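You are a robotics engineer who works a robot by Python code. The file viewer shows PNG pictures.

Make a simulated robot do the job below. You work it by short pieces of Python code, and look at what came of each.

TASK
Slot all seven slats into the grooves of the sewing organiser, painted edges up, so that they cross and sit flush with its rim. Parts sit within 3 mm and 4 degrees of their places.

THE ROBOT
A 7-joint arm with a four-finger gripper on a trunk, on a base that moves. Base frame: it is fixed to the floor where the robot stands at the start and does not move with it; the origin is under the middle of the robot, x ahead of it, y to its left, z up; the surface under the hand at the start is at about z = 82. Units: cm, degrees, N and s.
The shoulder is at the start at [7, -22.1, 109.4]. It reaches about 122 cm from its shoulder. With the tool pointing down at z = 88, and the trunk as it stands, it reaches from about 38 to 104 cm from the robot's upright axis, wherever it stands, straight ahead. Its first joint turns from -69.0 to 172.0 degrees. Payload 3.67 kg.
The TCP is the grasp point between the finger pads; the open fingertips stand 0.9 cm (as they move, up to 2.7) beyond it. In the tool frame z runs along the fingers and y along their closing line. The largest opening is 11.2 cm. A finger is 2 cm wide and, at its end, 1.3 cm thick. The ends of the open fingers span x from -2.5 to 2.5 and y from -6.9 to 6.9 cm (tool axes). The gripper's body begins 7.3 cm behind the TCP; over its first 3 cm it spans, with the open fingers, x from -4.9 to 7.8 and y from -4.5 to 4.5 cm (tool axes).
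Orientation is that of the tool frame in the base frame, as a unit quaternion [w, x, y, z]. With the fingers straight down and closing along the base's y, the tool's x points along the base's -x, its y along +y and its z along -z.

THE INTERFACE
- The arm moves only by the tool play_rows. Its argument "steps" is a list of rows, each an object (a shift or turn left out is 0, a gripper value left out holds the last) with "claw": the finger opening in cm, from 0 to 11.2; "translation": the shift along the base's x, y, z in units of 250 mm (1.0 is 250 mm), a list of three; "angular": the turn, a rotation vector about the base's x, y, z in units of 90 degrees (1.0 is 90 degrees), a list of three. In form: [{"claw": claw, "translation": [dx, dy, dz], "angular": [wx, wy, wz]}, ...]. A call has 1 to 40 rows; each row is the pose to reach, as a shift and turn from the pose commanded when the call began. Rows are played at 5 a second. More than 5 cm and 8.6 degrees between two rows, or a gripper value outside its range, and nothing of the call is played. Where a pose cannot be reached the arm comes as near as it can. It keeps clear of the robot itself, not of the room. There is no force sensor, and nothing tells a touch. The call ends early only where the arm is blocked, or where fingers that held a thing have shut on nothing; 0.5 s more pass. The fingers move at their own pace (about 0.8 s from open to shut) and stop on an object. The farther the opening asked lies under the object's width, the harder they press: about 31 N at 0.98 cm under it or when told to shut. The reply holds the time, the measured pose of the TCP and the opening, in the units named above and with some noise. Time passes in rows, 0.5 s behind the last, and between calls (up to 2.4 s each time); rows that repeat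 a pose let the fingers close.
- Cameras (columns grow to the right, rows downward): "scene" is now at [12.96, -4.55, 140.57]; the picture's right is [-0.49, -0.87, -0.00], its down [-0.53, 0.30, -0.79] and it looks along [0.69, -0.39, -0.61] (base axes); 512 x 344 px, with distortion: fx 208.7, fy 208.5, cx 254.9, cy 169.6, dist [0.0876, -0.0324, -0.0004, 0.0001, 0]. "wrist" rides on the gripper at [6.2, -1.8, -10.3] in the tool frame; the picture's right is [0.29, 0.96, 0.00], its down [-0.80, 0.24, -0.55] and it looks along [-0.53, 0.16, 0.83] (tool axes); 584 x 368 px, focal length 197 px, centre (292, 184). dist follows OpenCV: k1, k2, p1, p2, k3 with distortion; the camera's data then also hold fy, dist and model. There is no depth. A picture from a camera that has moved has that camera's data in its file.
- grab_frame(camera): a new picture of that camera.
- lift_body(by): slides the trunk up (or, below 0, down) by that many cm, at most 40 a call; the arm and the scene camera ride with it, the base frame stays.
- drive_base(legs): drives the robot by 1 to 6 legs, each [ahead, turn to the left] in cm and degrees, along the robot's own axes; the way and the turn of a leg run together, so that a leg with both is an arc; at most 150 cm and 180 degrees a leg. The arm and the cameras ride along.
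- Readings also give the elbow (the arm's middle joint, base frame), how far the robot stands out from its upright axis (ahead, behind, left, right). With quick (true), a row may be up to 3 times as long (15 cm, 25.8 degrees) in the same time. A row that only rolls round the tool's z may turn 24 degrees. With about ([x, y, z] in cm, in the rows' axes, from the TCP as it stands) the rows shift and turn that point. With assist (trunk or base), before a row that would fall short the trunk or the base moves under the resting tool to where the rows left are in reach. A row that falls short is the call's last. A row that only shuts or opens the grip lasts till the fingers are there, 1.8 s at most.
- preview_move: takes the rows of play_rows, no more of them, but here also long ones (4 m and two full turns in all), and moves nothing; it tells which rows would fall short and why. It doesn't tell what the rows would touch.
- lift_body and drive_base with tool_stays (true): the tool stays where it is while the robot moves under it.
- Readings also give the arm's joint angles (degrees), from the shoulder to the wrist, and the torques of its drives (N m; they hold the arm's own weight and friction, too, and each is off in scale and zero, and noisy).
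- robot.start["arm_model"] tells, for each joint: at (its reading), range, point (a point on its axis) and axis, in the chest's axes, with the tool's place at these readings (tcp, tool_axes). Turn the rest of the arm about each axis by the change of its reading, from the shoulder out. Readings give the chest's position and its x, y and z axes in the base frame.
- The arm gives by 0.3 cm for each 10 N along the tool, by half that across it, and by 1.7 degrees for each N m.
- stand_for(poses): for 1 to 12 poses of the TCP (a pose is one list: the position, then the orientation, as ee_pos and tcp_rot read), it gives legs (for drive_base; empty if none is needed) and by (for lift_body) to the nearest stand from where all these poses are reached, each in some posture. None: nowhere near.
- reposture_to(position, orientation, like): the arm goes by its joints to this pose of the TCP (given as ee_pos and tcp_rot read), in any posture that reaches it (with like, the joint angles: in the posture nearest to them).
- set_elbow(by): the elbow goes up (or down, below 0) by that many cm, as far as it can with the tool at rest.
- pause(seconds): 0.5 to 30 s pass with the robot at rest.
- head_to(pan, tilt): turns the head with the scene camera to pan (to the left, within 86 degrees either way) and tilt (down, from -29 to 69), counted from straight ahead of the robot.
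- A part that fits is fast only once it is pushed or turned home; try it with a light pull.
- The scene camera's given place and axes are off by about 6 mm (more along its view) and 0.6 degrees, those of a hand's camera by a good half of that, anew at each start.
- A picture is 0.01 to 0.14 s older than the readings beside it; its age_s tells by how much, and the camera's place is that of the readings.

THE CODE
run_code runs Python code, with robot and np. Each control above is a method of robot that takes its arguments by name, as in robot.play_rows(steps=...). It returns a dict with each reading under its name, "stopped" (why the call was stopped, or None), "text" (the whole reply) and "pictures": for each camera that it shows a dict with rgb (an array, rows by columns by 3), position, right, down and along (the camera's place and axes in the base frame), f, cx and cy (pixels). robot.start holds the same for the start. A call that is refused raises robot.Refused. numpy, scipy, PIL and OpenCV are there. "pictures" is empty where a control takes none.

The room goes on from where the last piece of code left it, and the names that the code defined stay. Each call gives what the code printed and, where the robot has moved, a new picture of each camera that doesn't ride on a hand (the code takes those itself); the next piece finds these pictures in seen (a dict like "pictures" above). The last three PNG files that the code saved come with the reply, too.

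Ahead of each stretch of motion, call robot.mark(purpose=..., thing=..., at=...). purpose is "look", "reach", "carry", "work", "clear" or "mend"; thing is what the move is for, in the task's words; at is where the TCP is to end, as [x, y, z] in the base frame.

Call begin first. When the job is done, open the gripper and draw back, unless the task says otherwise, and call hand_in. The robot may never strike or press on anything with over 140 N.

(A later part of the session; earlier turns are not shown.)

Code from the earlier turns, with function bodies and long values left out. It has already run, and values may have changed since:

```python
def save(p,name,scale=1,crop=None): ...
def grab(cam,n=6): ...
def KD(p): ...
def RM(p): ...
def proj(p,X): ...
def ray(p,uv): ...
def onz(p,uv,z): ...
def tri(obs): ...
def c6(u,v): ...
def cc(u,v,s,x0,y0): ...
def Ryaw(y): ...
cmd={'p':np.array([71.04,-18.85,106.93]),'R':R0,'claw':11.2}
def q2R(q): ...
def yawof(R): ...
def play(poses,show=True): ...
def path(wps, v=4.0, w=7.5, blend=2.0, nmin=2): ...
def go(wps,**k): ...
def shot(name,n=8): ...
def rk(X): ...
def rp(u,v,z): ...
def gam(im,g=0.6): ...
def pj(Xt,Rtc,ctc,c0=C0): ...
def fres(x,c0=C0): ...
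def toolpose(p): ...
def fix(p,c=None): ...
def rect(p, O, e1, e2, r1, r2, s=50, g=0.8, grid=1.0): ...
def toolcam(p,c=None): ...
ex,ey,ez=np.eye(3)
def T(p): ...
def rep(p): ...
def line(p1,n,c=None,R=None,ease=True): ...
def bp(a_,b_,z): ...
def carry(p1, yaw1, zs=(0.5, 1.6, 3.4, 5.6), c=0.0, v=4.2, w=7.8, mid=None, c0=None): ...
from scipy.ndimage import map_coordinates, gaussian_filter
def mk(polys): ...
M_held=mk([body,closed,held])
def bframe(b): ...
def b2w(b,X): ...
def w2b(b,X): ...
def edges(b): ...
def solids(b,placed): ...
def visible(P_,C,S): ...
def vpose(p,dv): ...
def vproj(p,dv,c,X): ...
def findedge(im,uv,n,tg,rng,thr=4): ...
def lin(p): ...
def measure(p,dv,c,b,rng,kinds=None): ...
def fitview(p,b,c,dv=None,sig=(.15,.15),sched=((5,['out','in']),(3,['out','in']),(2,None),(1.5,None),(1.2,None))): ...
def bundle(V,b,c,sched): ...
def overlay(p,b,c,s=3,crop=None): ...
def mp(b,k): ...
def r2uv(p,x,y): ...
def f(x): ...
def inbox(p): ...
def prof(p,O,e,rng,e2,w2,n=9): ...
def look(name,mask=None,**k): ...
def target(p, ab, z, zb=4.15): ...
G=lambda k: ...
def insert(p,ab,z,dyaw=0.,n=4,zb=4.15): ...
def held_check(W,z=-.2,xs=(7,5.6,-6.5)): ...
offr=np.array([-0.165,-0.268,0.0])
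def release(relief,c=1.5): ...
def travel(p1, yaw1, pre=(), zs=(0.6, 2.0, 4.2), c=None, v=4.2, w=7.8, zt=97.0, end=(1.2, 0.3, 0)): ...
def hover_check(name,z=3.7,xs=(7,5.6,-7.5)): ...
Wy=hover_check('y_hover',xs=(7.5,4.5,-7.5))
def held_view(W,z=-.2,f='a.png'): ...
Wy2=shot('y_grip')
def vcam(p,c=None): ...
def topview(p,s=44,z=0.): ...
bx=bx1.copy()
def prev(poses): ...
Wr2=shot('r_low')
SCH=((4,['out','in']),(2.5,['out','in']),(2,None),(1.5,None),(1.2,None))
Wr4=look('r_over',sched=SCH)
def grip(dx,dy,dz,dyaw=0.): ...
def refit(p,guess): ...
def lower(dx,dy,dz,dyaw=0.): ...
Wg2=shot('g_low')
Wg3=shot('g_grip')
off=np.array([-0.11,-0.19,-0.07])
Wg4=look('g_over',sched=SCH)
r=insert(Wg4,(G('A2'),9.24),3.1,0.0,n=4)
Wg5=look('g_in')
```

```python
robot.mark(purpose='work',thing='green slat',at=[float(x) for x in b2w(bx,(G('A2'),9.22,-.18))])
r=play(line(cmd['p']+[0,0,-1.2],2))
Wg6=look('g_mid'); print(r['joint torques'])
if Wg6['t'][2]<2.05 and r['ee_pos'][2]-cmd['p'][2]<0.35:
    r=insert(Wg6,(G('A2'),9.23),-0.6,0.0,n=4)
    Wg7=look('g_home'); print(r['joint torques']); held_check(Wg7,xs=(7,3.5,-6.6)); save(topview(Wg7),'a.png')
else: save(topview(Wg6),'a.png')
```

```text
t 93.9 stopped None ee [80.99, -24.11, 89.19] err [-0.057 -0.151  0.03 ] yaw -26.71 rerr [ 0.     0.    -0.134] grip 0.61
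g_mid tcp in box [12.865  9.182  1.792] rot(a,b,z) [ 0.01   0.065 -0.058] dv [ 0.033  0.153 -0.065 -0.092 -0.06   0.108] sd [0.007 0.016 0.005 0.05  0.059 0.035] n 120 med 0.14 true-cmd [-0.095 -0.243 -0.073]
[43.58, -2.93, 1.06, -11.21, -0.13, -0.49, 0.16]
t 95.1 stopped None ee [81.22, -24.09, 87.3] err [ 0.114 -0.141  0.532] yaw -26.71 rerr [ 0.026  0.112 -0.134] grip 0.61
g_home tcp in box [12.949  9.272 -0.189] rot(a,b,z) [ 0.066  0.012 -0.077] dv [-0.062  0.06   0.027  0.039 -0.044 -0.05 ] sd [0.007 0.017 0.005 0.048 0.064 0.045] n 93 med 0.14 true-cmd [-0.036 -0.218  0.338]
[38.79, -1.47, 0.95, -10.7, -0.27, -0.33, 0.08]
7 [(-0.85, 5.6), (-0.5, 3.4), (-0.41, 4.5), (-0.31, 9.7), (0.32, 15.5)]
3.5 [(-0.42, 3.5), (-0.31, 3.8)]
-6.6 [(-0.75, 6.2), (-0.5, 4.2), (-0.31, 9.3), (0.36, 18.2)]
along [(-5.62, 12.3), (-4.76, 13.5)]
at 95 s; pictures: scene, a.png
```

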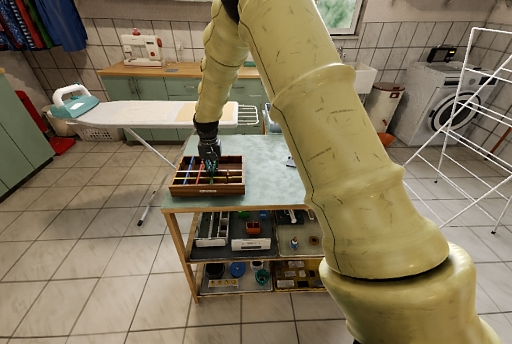

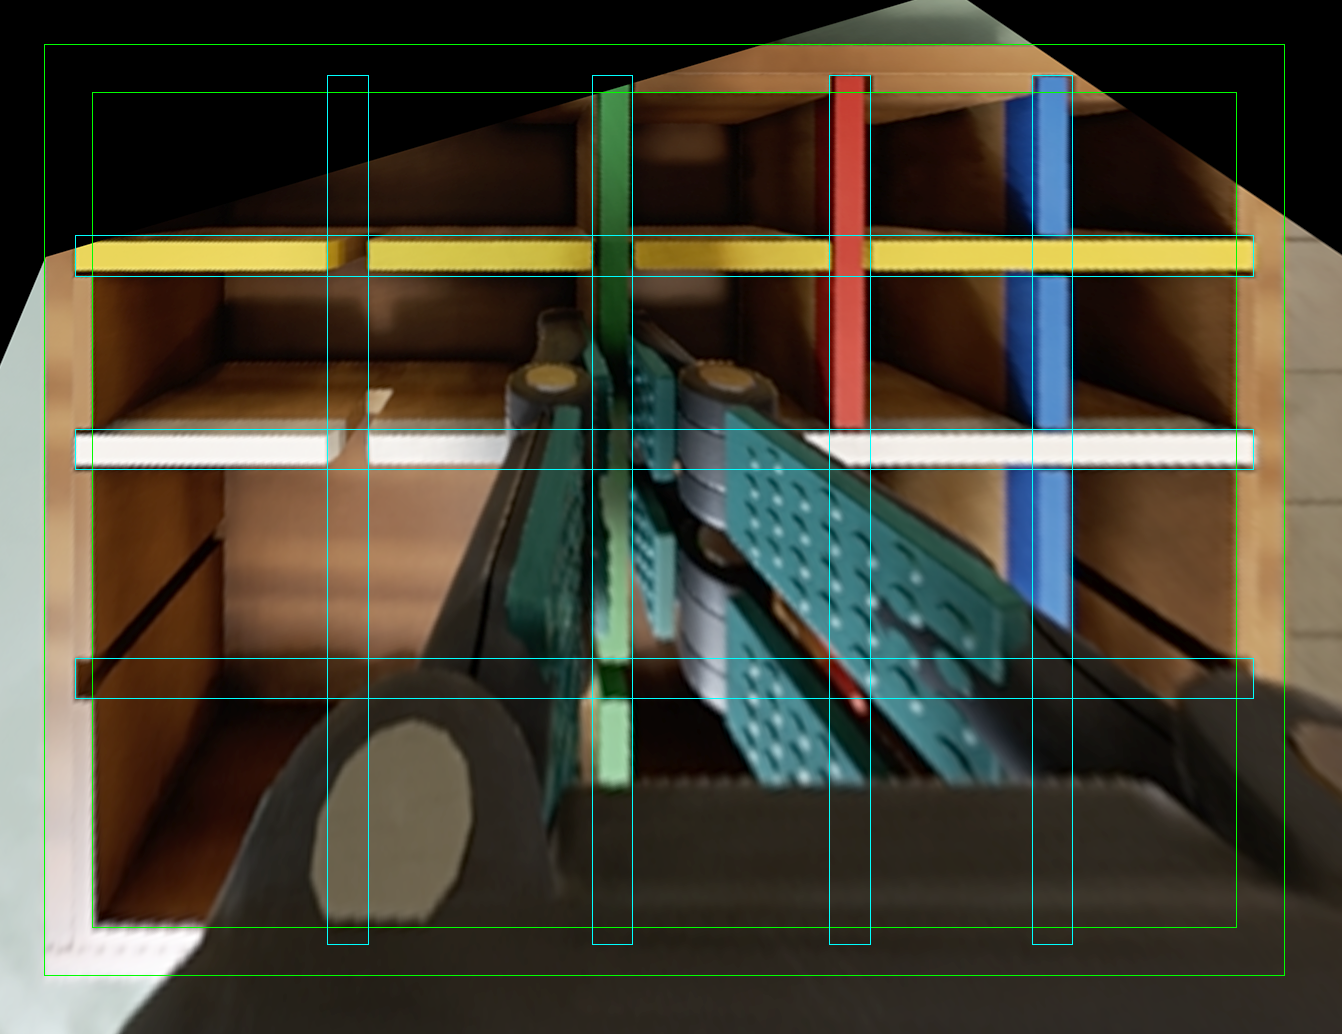

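```python
placed=['A4','B1','A3','B2','A2']
robot.mark(purpose='clear',thing='green slat',at=[float(x) for x in cmd['p']+[0,0,.4]])
r=play(release(.4))
robot.mark(purpose='reach',thing='purple slat',at=[float(x) for x in rp(.65,1.85,86.8)])
r=travel(rp(.65,1.8,90.7)-offr,-45.55,zs=(0.5,1.5,3.0,5.0))
print(r['joint angles'],r['chest position'])
Wp=hover_check('p_hover',z=3.75,xs=(7.8,3.5,-8)); save(Wp,'w.png',2)
print('black',[q for q in prof(Wp,np.array([0,-8.1,3.75]),ex,(-13,6),ey,.08) if q[1]>1.5])
```

```text
t 95.8 stopped None ee [81.1, -24.06, 87.17] err [-0.006 -0.111  0.002] yaw -26.71 rerr [ 0.026  0.112 -0.134] grip 1.47
t 100.6 stopped None ee [79.38, -71.38, 90.85] err [ 0.073 -0.14   0.15 ] yaw -45.39 rerr [0.256 0.017 0.16 ] grip 1.47
[130.6, 30.9, -16.1, 66.6, -7.5, -58.0, 15.5] [0.04, -0.05, 109.44]
p_hover tool [ 79.44  -71.514  90.761] t-cmd [ 0.133 -0.274  0.061] t-ee [ 0.06  -0.134 -0.089] rot [0.064 0.153 0.201]
7.8 [(-0.86, 9.9), (-0.67, 3.1), (-0.55, 6.2), (-0.46, 16.7), (0.17, 14.7)]
3.5 [(-0.86, 5.7), (-0.56, 5.1), (-0.45, 10.8), (0.19, 3.2)]
-8 [(-0.63, 8.7), (0.17, 6.8)]
along [(5.65, 9.4), (5.91, 16.0), (5.99, 12.5), (6.44, 6.5)]
black [(-10.7, 4.8)]
at 101 s; pictures: scene, a.png, w.png
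```

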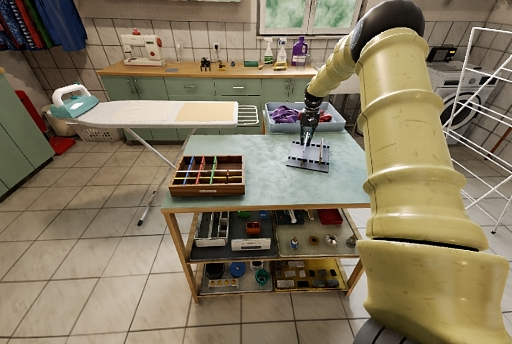

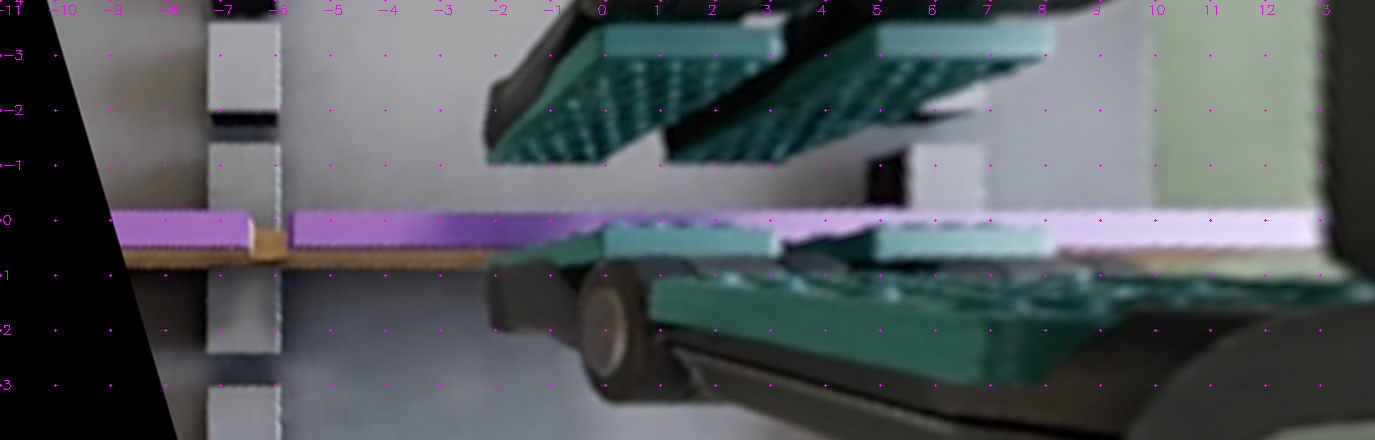

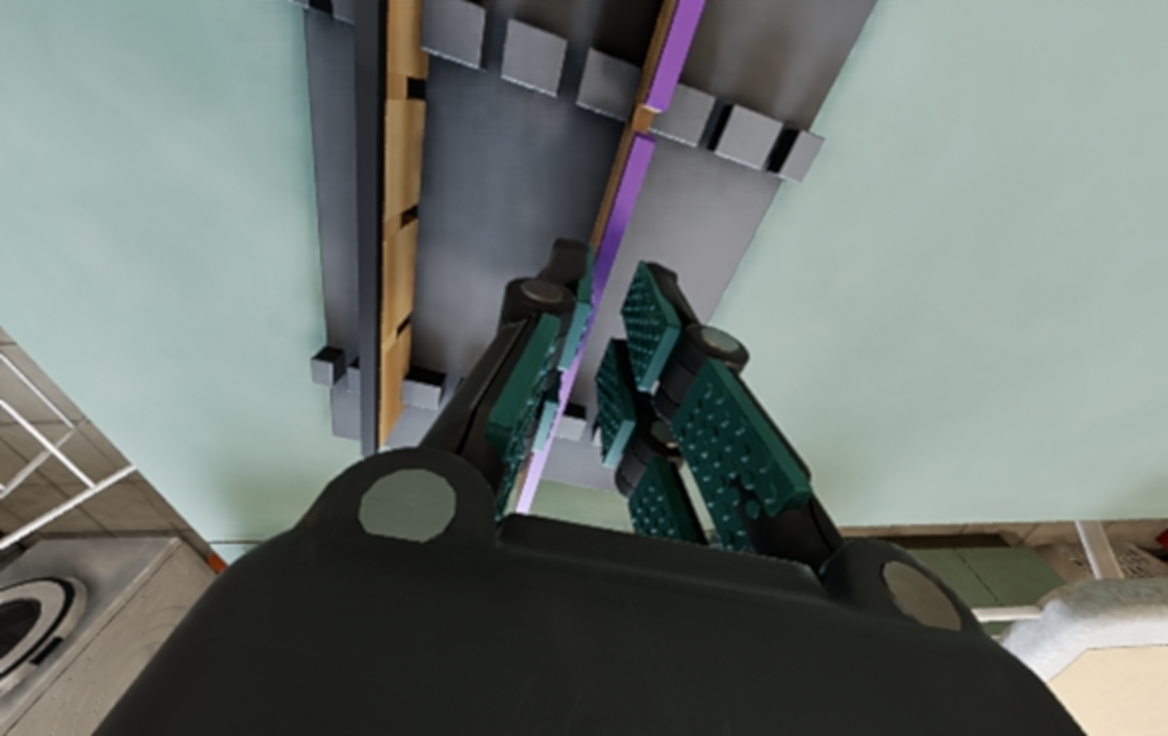

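```python
r=lower(0.09,-0.13,3.97)
Wp2=shot('p_low');rep(Wp2);held_check(Wp2,xs=(7.4,3.5,-6.6))
save(np.vstack([rect(toolcam(W),np.array([0,0,-0.2]),-ex,-ey,(-9,9),(-2,2),75) for W in (Wy2,Wp2)]),'b.png')
```

```text
t 101.7 stopped None ee [79.27, -71.38, 86.63] err [ 0.119 -0.113 -0.1  ] yaw -45.54 rerr [0.3   0.123 0.011] grip 1.47
p_low tool [ 79.227 -71.665  86.69 ] t-cmd [ 0.075 -0.398 -0.04 ] t-ee [-0.043 -0.285  0.06 ] rot [0.173 0.307 0.096]
7.4 [(-0.9, 8.8), (-0.64, 3.9), (-0.46, 10.2), (-0.36, 26.9), (0.28, 22.3)]
3.5 [(-0.9, 6.1), (-0.47, 5.7), (-0.37, 19.0), (0.28, 12.6)]
-6.6 [(-0.84, 7.6), (-0.69, 4.7), (-0.53, 4.5), (-0.38, 20.9), (0.28, 6.1)]
along [(5.6, 22.7), (5.78, 5.6), (5.88, 16.5), (5.95, 11.4), (6.39, 16.9), (6.61, 3.6)]
at 102 s; pictures: scene, b.png
```

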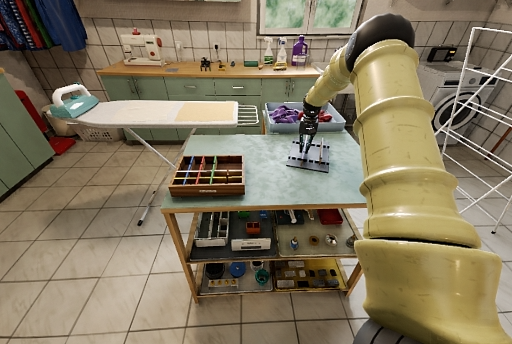

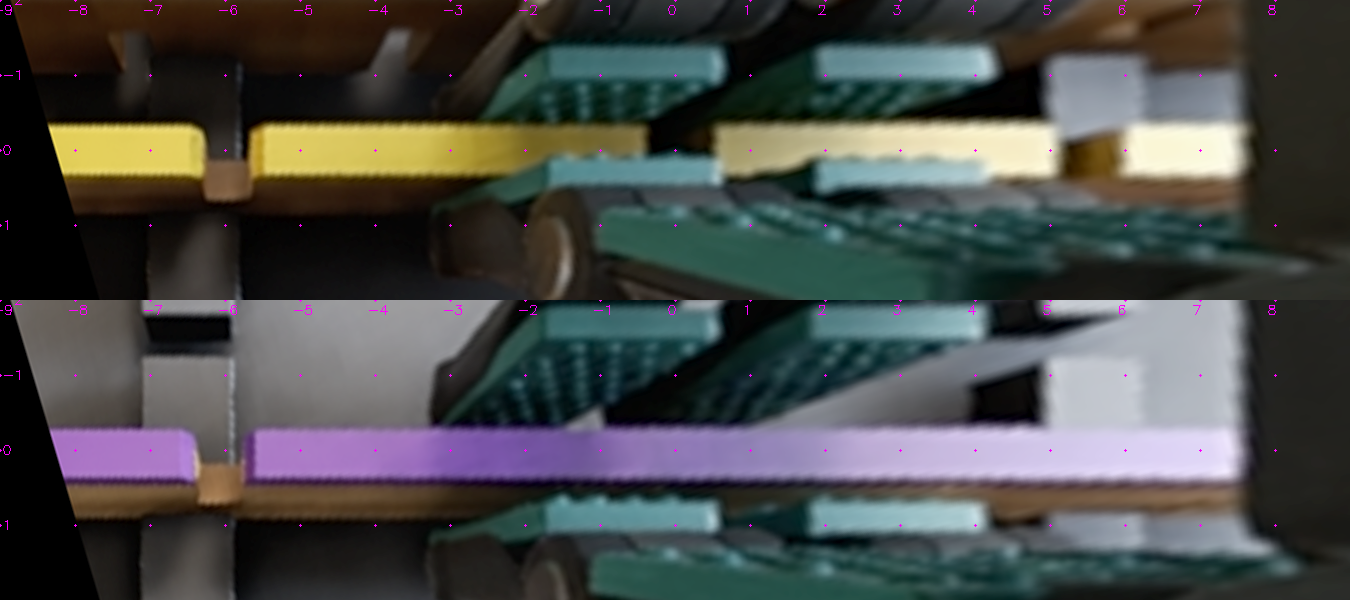

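```python
pg=cmd['p']+cmd['R'].apply([0.06,-0.02,0])
r=play([(pg,cmd['R'],0.),(pg,cmd['R'],0.)])
Wp3=shot('p_grip');rep(Wp3);held_check(Wp3,xs=(7.4,3.5,-6.6))
assert 0.4<r['grip_width']<0.75
robot.mark(purpose='carry',thing='purple slat',at=[float(x) for x in b2w(bx,(12.94,G('B3'),-.25))])
off=np.array([-0.10,-0.24,-0.07])
r=travel(b2w(bx,(12.94,G('B3'),5.3))-off,bx[2]+90,zs=(0.5,1.6,3.4,5.8),v=3.3,w=6.0,zt=98)
Wp4=look('p_over',sched=SCH); print(r['joint torques'],r['joint angles'],r['chest position']); held_check(Wp4,xs=(7.4,3.5,-6.6)); save(topview(Wp4),'a.png')
S3=grab('scene',8); save(S3,'s.png',12,(160,140,255,205))
```

```text
t 102.9 stopped None ee [79.03, -71.3, 86.67] err [-0.065 -0.062 -0.06 ] yaw -45.39 rerr [0.406 0.078 0.16 ] grip 0.61
p_grip tool [ 78.993 -71.441  86.613] t-cmd [-0.102 -0.203 -0.117] t-ee [-0.037 -0.141 -0.057] rot [0.173 0.282 0.135]
7.4 [(-0.87, 9.9), (-0.62, 3.4), (-0.38, 10.1), (-0.27, 25.4), (0.37, 21.1)]
3.5 [(-0.86, 4.8), (-0.37, 5.3), (-0.27, 18.0), (0.38, 7.6)]
-6.6 [(-0.83, 6.4), (-0.63, 3.4), (-0.41, 6.2), (-0.27, 21.3), (0.39, 6.0)]
along [(5.51, 19.2), (5.63, 6.0), (5.68, 5.3), (5.73, 14.7), (5.79, 15.4), (6.29, 21.9), (6.34, 7.6), (6.5, 4.6)]
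t 108.4 stopped None ee [85.59, -26.28, 92.82] err [-0.17  -0.047  0.155] yaw 63.50 rerr [-0.037 -0.158  0.077] grip 0.61
p_over tcp in box [13.058 14.332  5.416] rot(a,b,z) [-0.263  0.239  0.136] dv [-0.137 -0.026 -0.029  0.151 -0.073  0.034] sd [0.021 0.019 0.023 0.091 0.112 0.059] n 69 med 0.19 true-cmd [-0.116 -0.1    0.046]
[46.2, -7.69, 7.36, -13.19, -0.42, -0.24, 0.27] [132.3, 17.8, 17.1, 84.7, -30.8, -54.1, -45.4] [-0.07, -0.13, 109.41]
7.4 [(-0.95, 4.1), (-0.87, 40.5), (-0.78, 4.2), (-0.39, 18.5), (-0.25, 8.7), (0.37, 24.2)]
3.5 [(-0.97, 3.1), (-0.87, 24.2), (-0.77, 3.3), (-0.64, 6.2), (-0.38, 12.9), (-0.24, 9.5), (0.38, 13.4)]
-6.6 [(-0.81, 18.6), (-0.37, 7.4), (0.4, 8.7)]
along [(2.14, 4.2), (5.5, 4.8), (5.7, 21.5), (6.28, 12.7), (6.34, 14.3), (6.5, 20.8)]
at 108 s; pictures: scene, a.png, s.png
```

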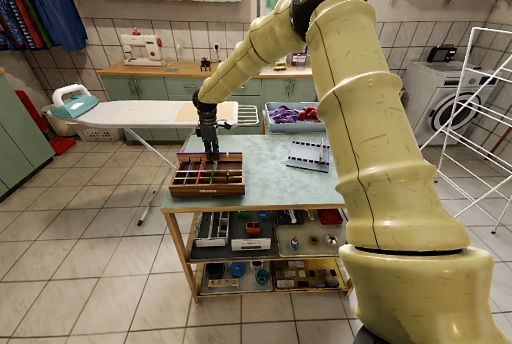

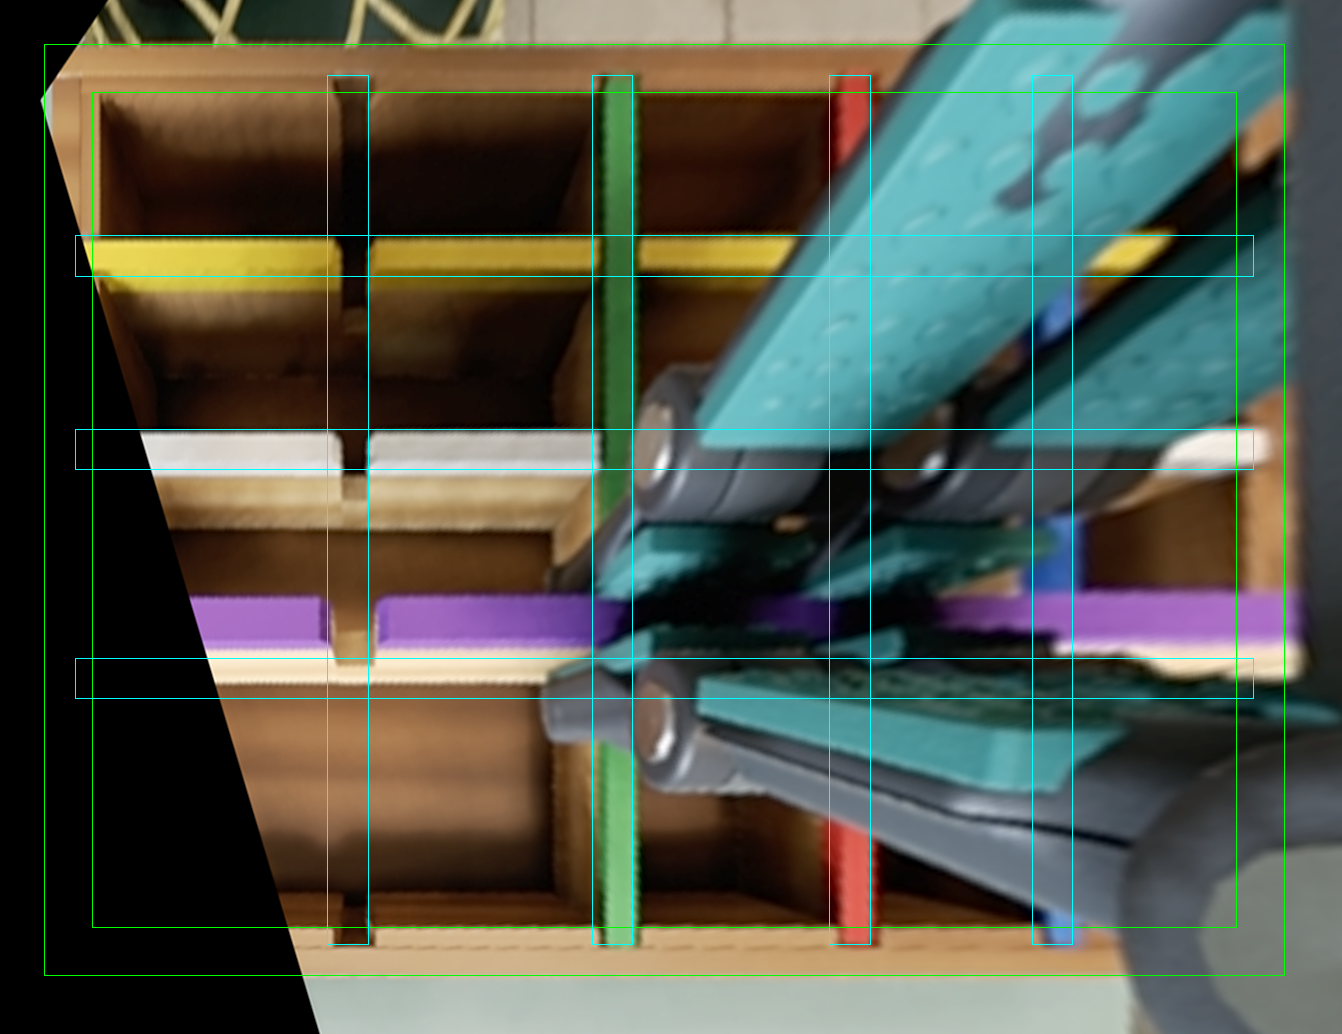

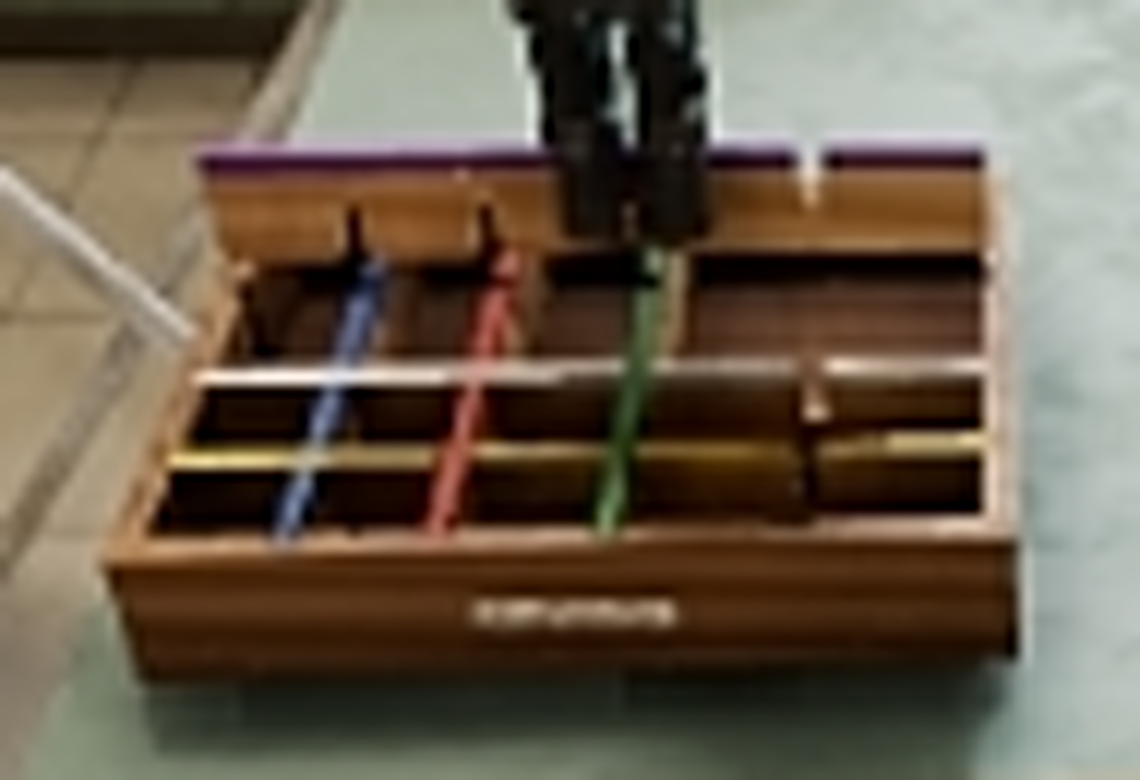

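```python
refit(Wp4,(12.9,14.35,5.38)); save(topview(Wp4),'a.png')
def bprof(p,a0,b0,axis,half=.9,w=.5,z=0.):
    O,E=bframe(bx);q=vcam(p);s=np.arange(-half,half,.01);e=E[axis];e2=E[1-axis];acc=0
    for o in np.linspace(-w,w,9):
        uv=proj(q,b2w(bx,(a0,b0,z))+s[:,None]*e+o*e2);acc=acc+np.stack([map_coordinates(p['rgb'][...,k].astype(float),[uv[:,1],uv[:,0]],order=3,mode='nearest') for k in range(3)],1)/9
    g=np.linalg.norm(np.gradient(acc,axis=0),axis=1)
    from scipy.signal import find_peaks
    i,_=find_peaks(g,height=2.5,prominence=1);return [(round(float(s[k]),2),round(float(g[k]),1)) for k in i]
for nm,a0,b0,ax in [('green',G('A2'),2.5,0),('green',G('A2'),7,0),('green',G('A2'),18,0),('red',G('A3'),19.3,0),('yellow',10,G('B1'),1),('white',4.5,G('B2'),1),('white',10,G('B2'),1),('white',26,G('B2'),1)]:
    print(nm,a0,b0,bprof(Wp4,a0,b0,ax,w=.3))
```

```text
[12.926 14.332  5.417] [-0.239  0.129  0.145] [-0.196 -0.144 -0.028  0.062 -0.003  0.042] 91 0.17455752146365117
green 12.905025159456462 2.5 [(-0.31, 8.0), (0.39, 6.8)]
green 12.905025159456462 7 [(-0.48, 2.8), (-0.28, 4.3), (0.38, 4.7)]
green 12.905025159456462 18 [(-0.54, 3.4), (-0.26, 7.9), (0.4, 12.1)]
red 18.300770798504672 19.3 [(-0.35, 8.6), (0.38, 8.6)]
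yellow 10 4.808219404999349 [(-0.41, 10.9), (0.27, 7.5), (0.78, 3.2)]
white 4.5 9.206722648884968 [(-0.39, 24.0), (0.58, 11.8)]
white 10 9.206722648884968 [(-0.41, 17.2), (0.25, 4.4), (0.57, 8.4)]
white 26 9.206722648884968 [(-0.33, 10.7), (0.23, 5.7), (0.6, 8.0)]
at 108 s; pictures: a.png
```

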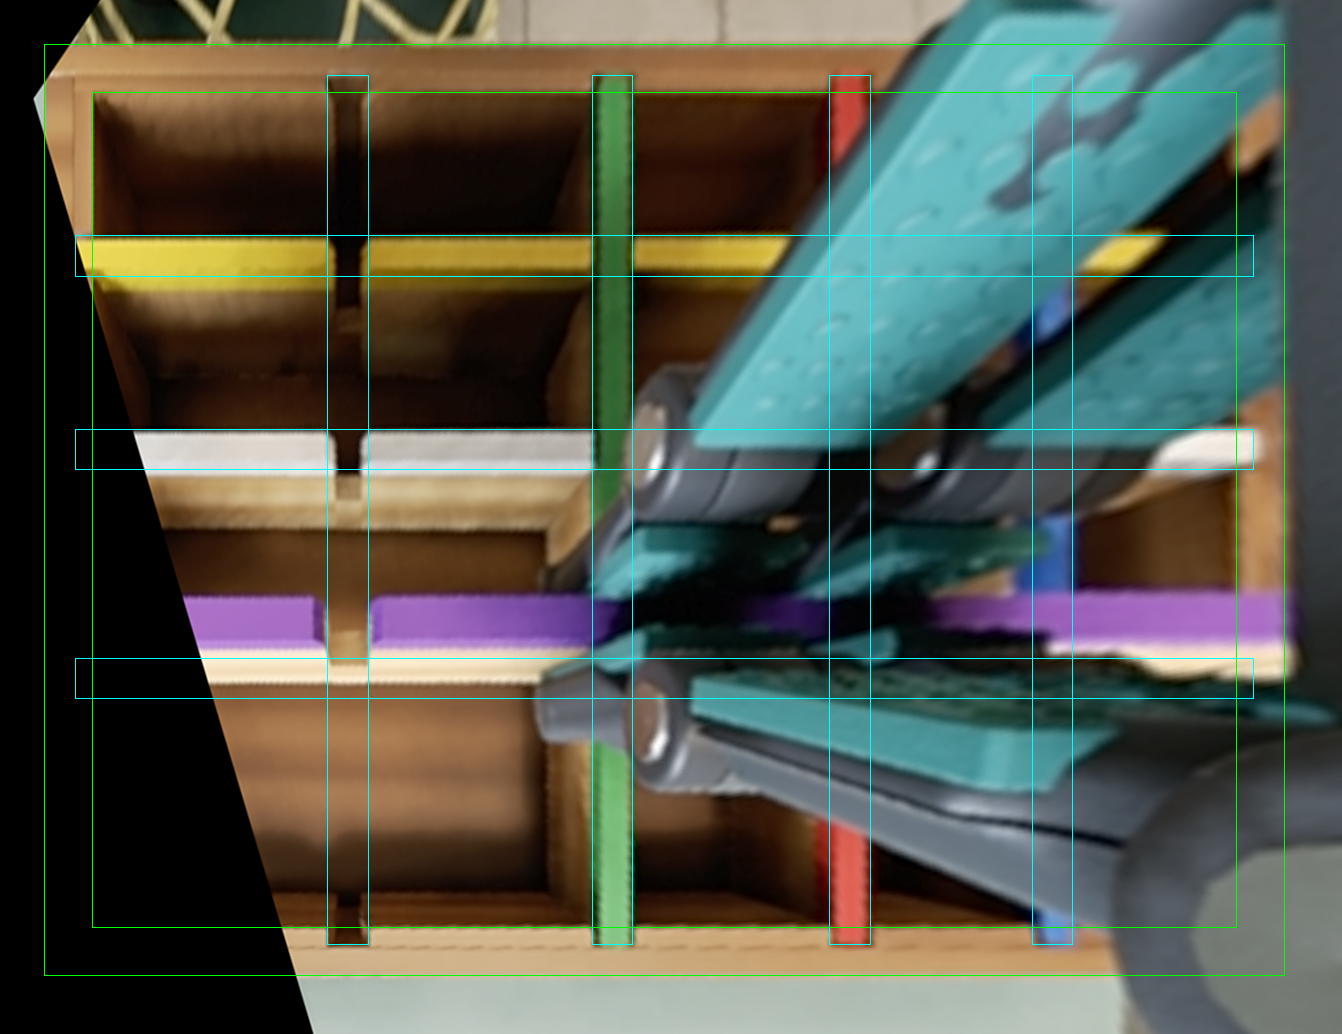

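```python
def look2(name,prevp,zguess=None):
    p=shot(name);p['mask']=M_held;p['placed']=list(placed);p['tp']=toolpose(p)
    g=w2b(bx,vpose(prevp,prevp['dv'])[0]+cmd['p']-prevp['cmd']['p'])
    if zguess is not None: g[2]=zguess
    print(name,'guess',g,end=' -> ');refit(p,g);p['t']=inbox(p)[0];return p
r=insert(Wp4,(12.92,14.40),3.1,0.0,n=4)
Wp5=look2('p_in',Wp4); print(r['joint torques']); held_check(Wp5,xs=(7.4,3.5,-6.6)); save(topview(Wp5),'a.png')
```

```text
t 109.6 stopped None ee [85.68, -26.34, 90.37] err [-0.119 -0.071  0.021] yaw 63.34 rerr [ 0.158 -0.037 -0.08 ] grip 0.61
p_in guess [12.911 14.383  3.1  ] -> [12.929 14.415  3.038] [-0.126  0.203 -0.026] [ 0.001 -0.096 -0.074  0.175 -0.095  0.025] 72 0.23535235592463555
[47.75, -8.1, 8.22, -13.9, 0.0, 0.07, 0.31]
7.4 [(-0.95, 4.0), (-0.87, 40.8), (-0.78, 4.5), (-0.65, 3.6), (-0.39, 19.1), (-0.26, 7.8), (0.37, 26.6)]
3.5 [(-0.97, 3.2), (-0.87, 22.6), (-0.64, 6.4), (-0.39, 13.0), (-0.25, 8.8), (0.37, 14.7)]
-6.6 [(-0.81, 18.0), (-0.37, 7.7), (0.4, 14.3)]
along [(2.13, 4.1), (5.5, 5.5), (5.7, 28.1), (6.28, 19.0), (6.35, 10.5), (6.5, 22.2)]
at 110 s; pictures: scene, a.png
```

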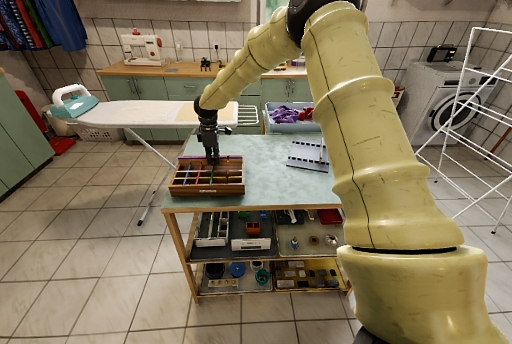

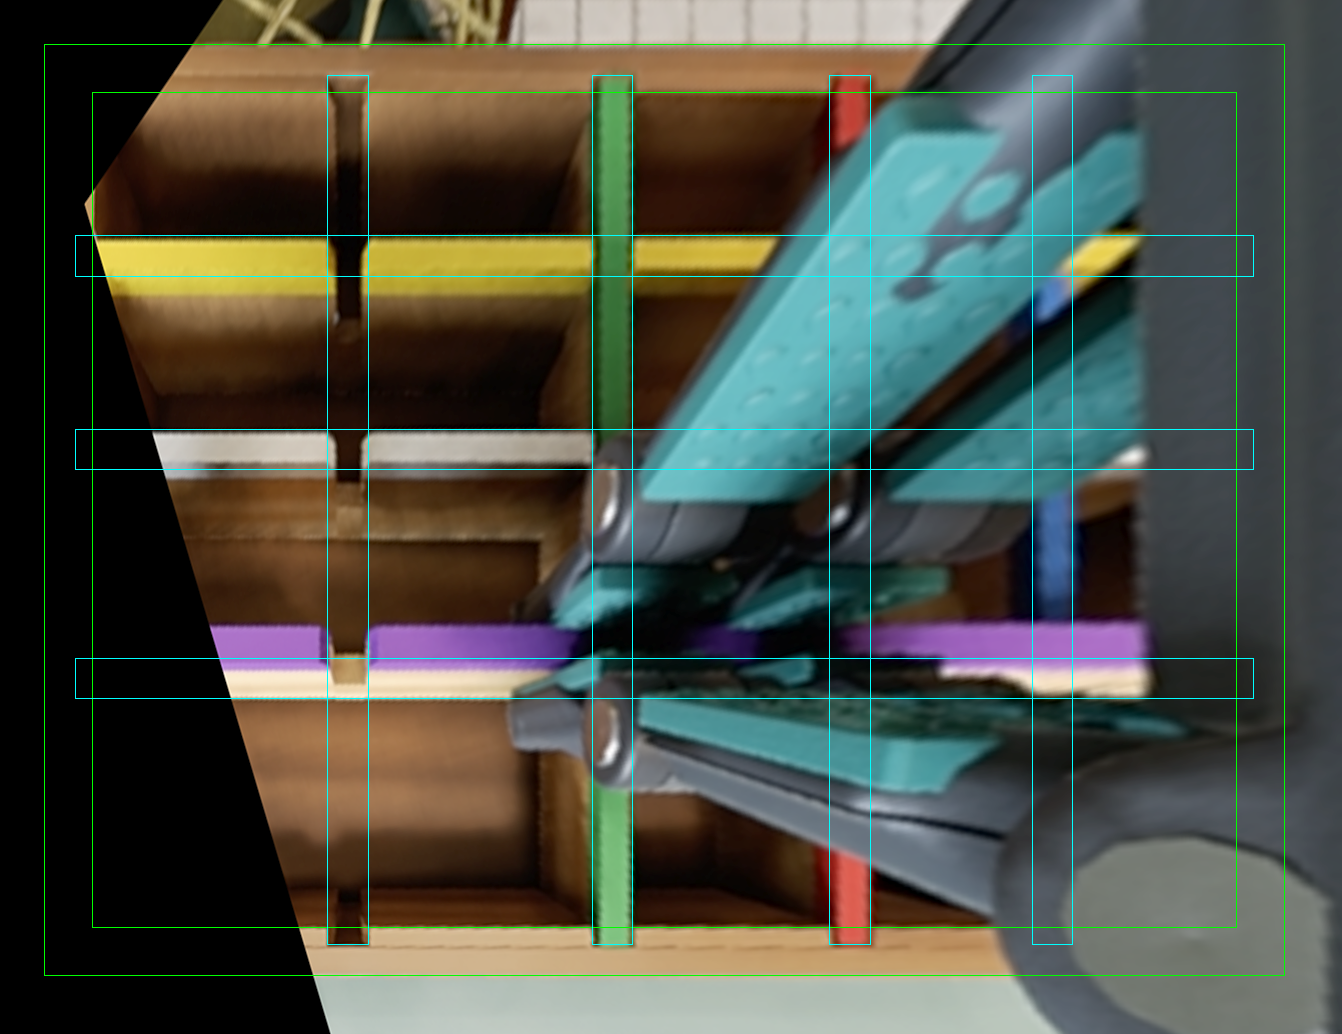

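```python
robot.mark(purpose='work',thing='purple slat',at=[float(x) for x in b2w(bx,(12.92,G('B3'),-.3))])
r=insert(Wp5,(12.93,14.41),-0.75,0.0,n=6)
Wp6=look2('p_home',Wp5,-.3); print(r['joint torques']); held_check(Wp6,xs=(7.4,3.5,-6.6)); save(topview(Wp6),'a.png')
```

```text
t 111.3 stopped None ee [85.77, -26.27, 87.08] err [-0.01   0.005  0.519] yaw 63.34 rerr [-0.292 -0.181 -0.08 ] grip 0.61
p_home guess [12.915 14.401 -0.3  ] -> [12.949 14.412 -0.274] [-0.344 -0.254 -0.095] [-0.035 -0.079  0.052  0.102 -0.067 -0.051] 56 0.24704175141315346
[40.79, -8.33, 8.4, -11.63, 0.26, 0.85, 0.35]
7.4 [(-0.93, 3.3), (-0.85, 18.1), (-0.63, 13.0), (-0.41, 18.4), (-0.29, 3.7), (0.34, 29.9)]
3.5 [(-0.85, 10.3), (-0.61, 12.2), (-0.41, 13.6), (-0.28, 4.0), (0.34, 17.2)]
-6.6 [(-0.69, 13.0), (-0.4, 8.5), (-0.27, 5.3), (0.38, 15.5)]
along [(2.14, 4.5), (5.5, 6.2), (5.69, 29.8), (6.28, 20.3), (6.35, 7.0), (6.5, 23.9)]
at 111 s; pictures: scene, a.png
```

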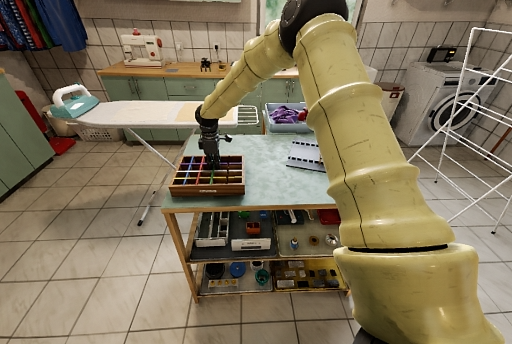

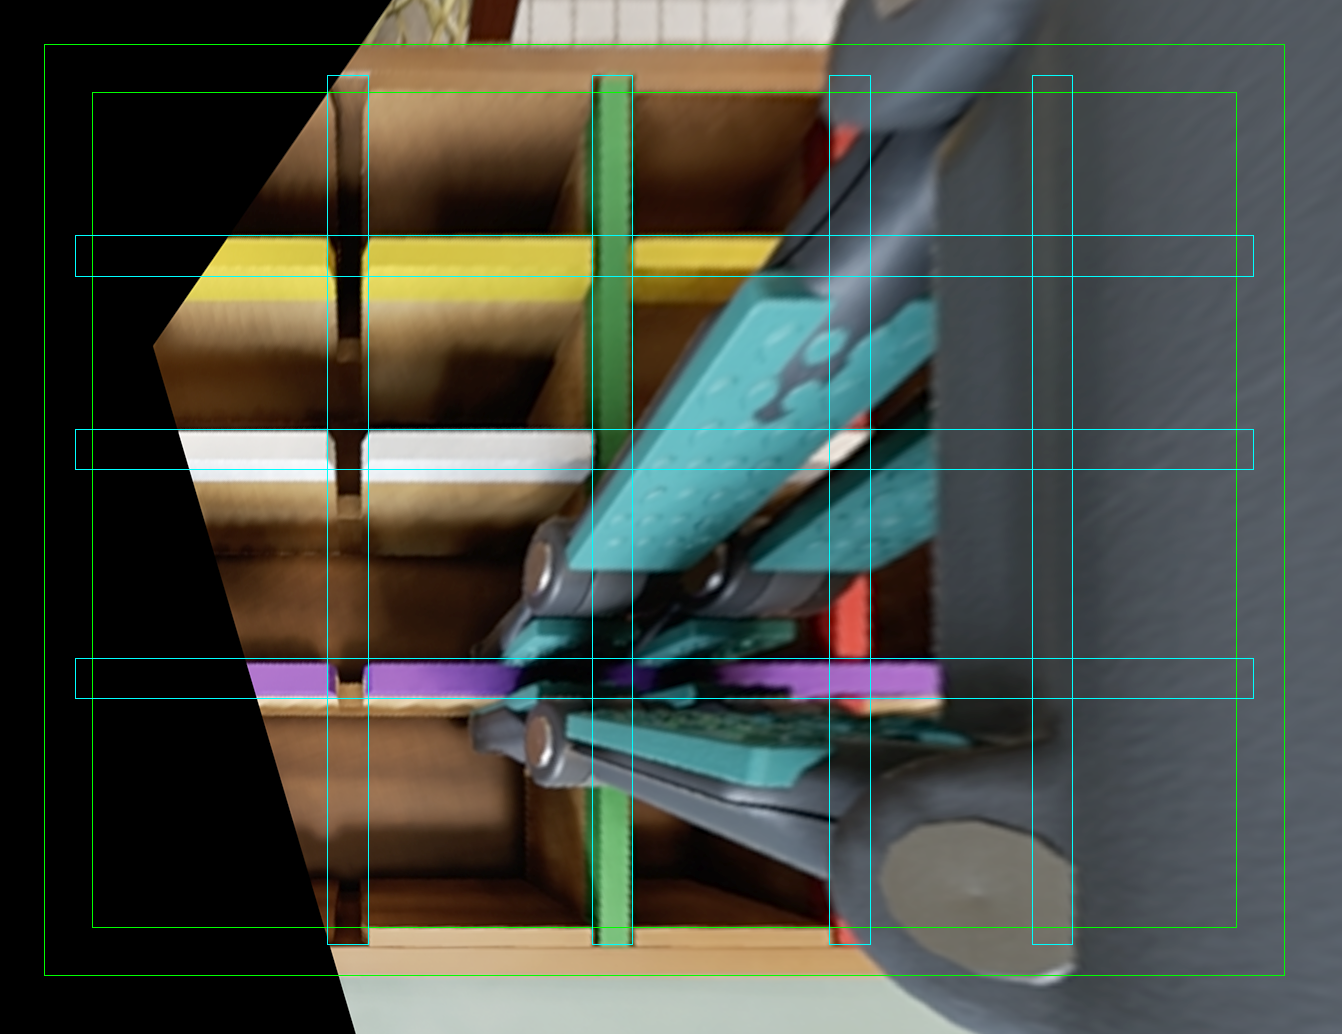

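```python
save(rect(toolcam(Wy),np.array([0,-10.53,0]),-ex,ez,(-10,13),(2.5,9.5),55,.7),'b.png')
placed=['A4','B1','A3','B2','A2','B3']
robot.mark(purpose='clear',thing='purple slat',at=[float(x) for x in cmd['p']+[0,0,.45]])
r=play(release(.45))
robot.mark(purpose='reach',thing='black slat',at=[float(x) for x in rp(.45,-6.2,86.8)])
r=travel(rp(.42,-6.3,90.7)-offr,-45.55,zs=(0.5,1.5,3.0,5.0))
print(r['joint angles'],r['chest position'])
Wk=hover_check('k_hover',z=3.75,xs=(7.5,3.5,-8)); save(gam(Wk['rgb'],.7),'w.png',2)
print([q for q in prof(Wk,np.array([0,0,3.75]),ex,(-13,9.1),ey,.1)])
```

```text
t 112.7 stopped None ee [85.68, -26.43, 87.07] err [-0.1   -0.155  0.059] yaw 63.34 rerr [-0.292 -0.181 -0.08 ] grip 1.46
t 117.2 stopped None ee [73.52, -76.57, 90.71] err [0.171 0.163 0.01 ] yaw -45.28 rerr [0.239 0.273 0.266] grip 1.46
[135.1, 35.2, -19.9, 70.0, -10.0, -56.5, 11.8] [0.09, -0.07, 109.51]
k_hover tool [ 73.438 -76.901  90.639] t-cmd [ 0.089 -0.168 -0.061] t-ee [-0.082 -0.331 -0.071] rot [0.157 0.437 0.375]
7.5 [(-0.87, 11.0), (-0.66, 4.4), (-0.54, 11.4), (-0.45, 5.0)]
3.5 [(-0.86, 8.7), (-0.55, 8.4), (0.12, 10.3)]
-8 [(-0.61, 9.2)]
along [(-5.93, 5.6), (5.62, 7.4), (5.7, 5.4), (6.93, 4.8), (8.47, 6.3)]
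[(-11.44, 2.3), (-7.11, 2.1), (-6.52, 1.3), (-6.1, 1.5), (-5.9, 1.6), (-5.32, 2.5), (-5.13, 3.0), (-4.68, 1.7), (-2.27, 2.1), (-1.73, 1.8), (-1.54, 2.1), (-1.07, 3.9), (-0.93, 2.7), (-0.37, 4.2), (-0.22, 4.2), (0.11, 1.4), (0.64, 1.5), (0.89, 1.5), (2.75, 1.4), (5.62, 1.5), (5.7, 1.3), (8.46, 8.2)]
at 117 s; pictures: scene, b.png, a.png, w.png
```

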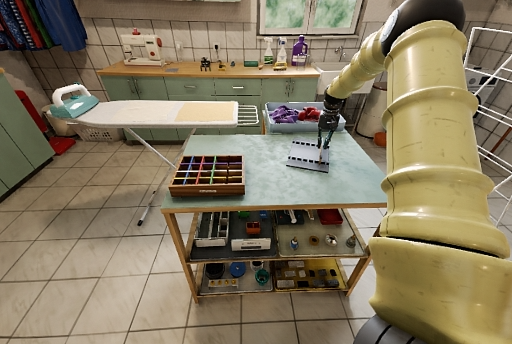

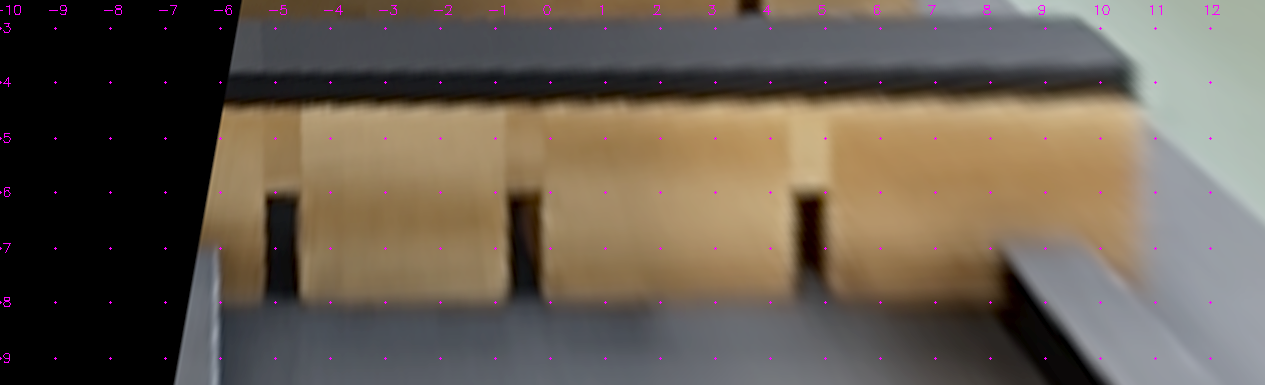

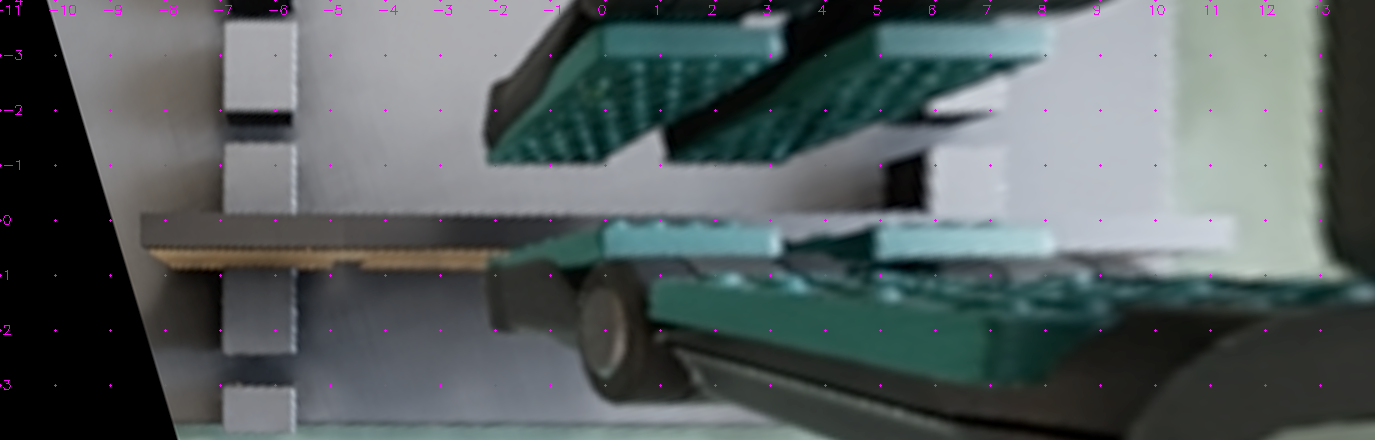

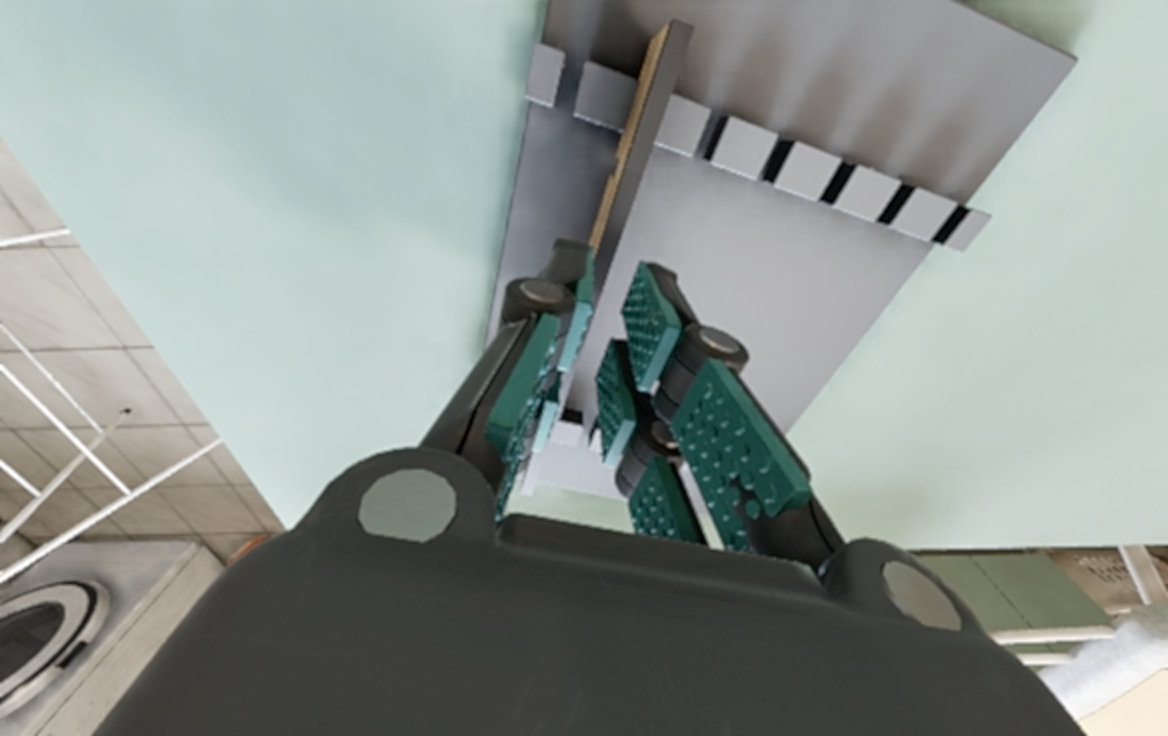

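```python
r=lower(-0.02,-0.16,3.82)
Wk2=shot('k_low');rep(Wk2);held_check(Wk2,xs=(7,3.5,-6.6))
save(np.vstack([rect(toolcam(W),np.array([0,0,-0.2]),-ex,-ey,(-9,-2),(-1,1.5),160) for W in (Wg4,Wk2)]),'b.png')
for W in (Wr4,Wg4,Wk2): print(W['name'],[q for q in prof(W,np.array([0,-.3,3.2]),ex,(3,8.8),ez,.3) if q[1]>2])
```

```text
t 119.1 stopped None ee [73.27, -76.89, 86.89] err [ 0.021 -0.031  0.01 ] yaw -45.54 rerr [0.    0.    0.011] grip 1.46
k_low tool [ 73.065 -76.898  86.865] t-cmd [-0.184 -0.039 -0.015] t-ee [-0.205 -0.008 -0.025] rot [0.011 0.247 0.056]
7 [(-0.85, 8.6), (-0.6, 5.0), (-0.41, 19.1), (-0.32, 13.5)]
3.5 [(-0.84, 6.0), (-0.52, 3.7), (-0.41, 10.9), (-0.31, 10.5), (0.29, 3.7)]
-6.6 [(-0.76, 11.9), (-0.45, 6.0), (-0.31, 21.0)]
along []
r_over [(3.92, 6.2), (4.34, 6.8), (4.59, 7.5), (8.35, 15.8), (8.57, 7.8)]
g_over [(4.1, 5.6), (4.61, 9.0), (4.77, 11.3), (8.53, 13.8)]
k_low [(4.13, 3.1), (4.73, 2.2), (5.3, 2.4), (5.58, 3.4), (5.79, 2.2), (6.4, 2.1), (6.97, 2.1), (7.2, 2.9), (8.41, 2.7)]
at 119 s; pictures: scene, b.png
```

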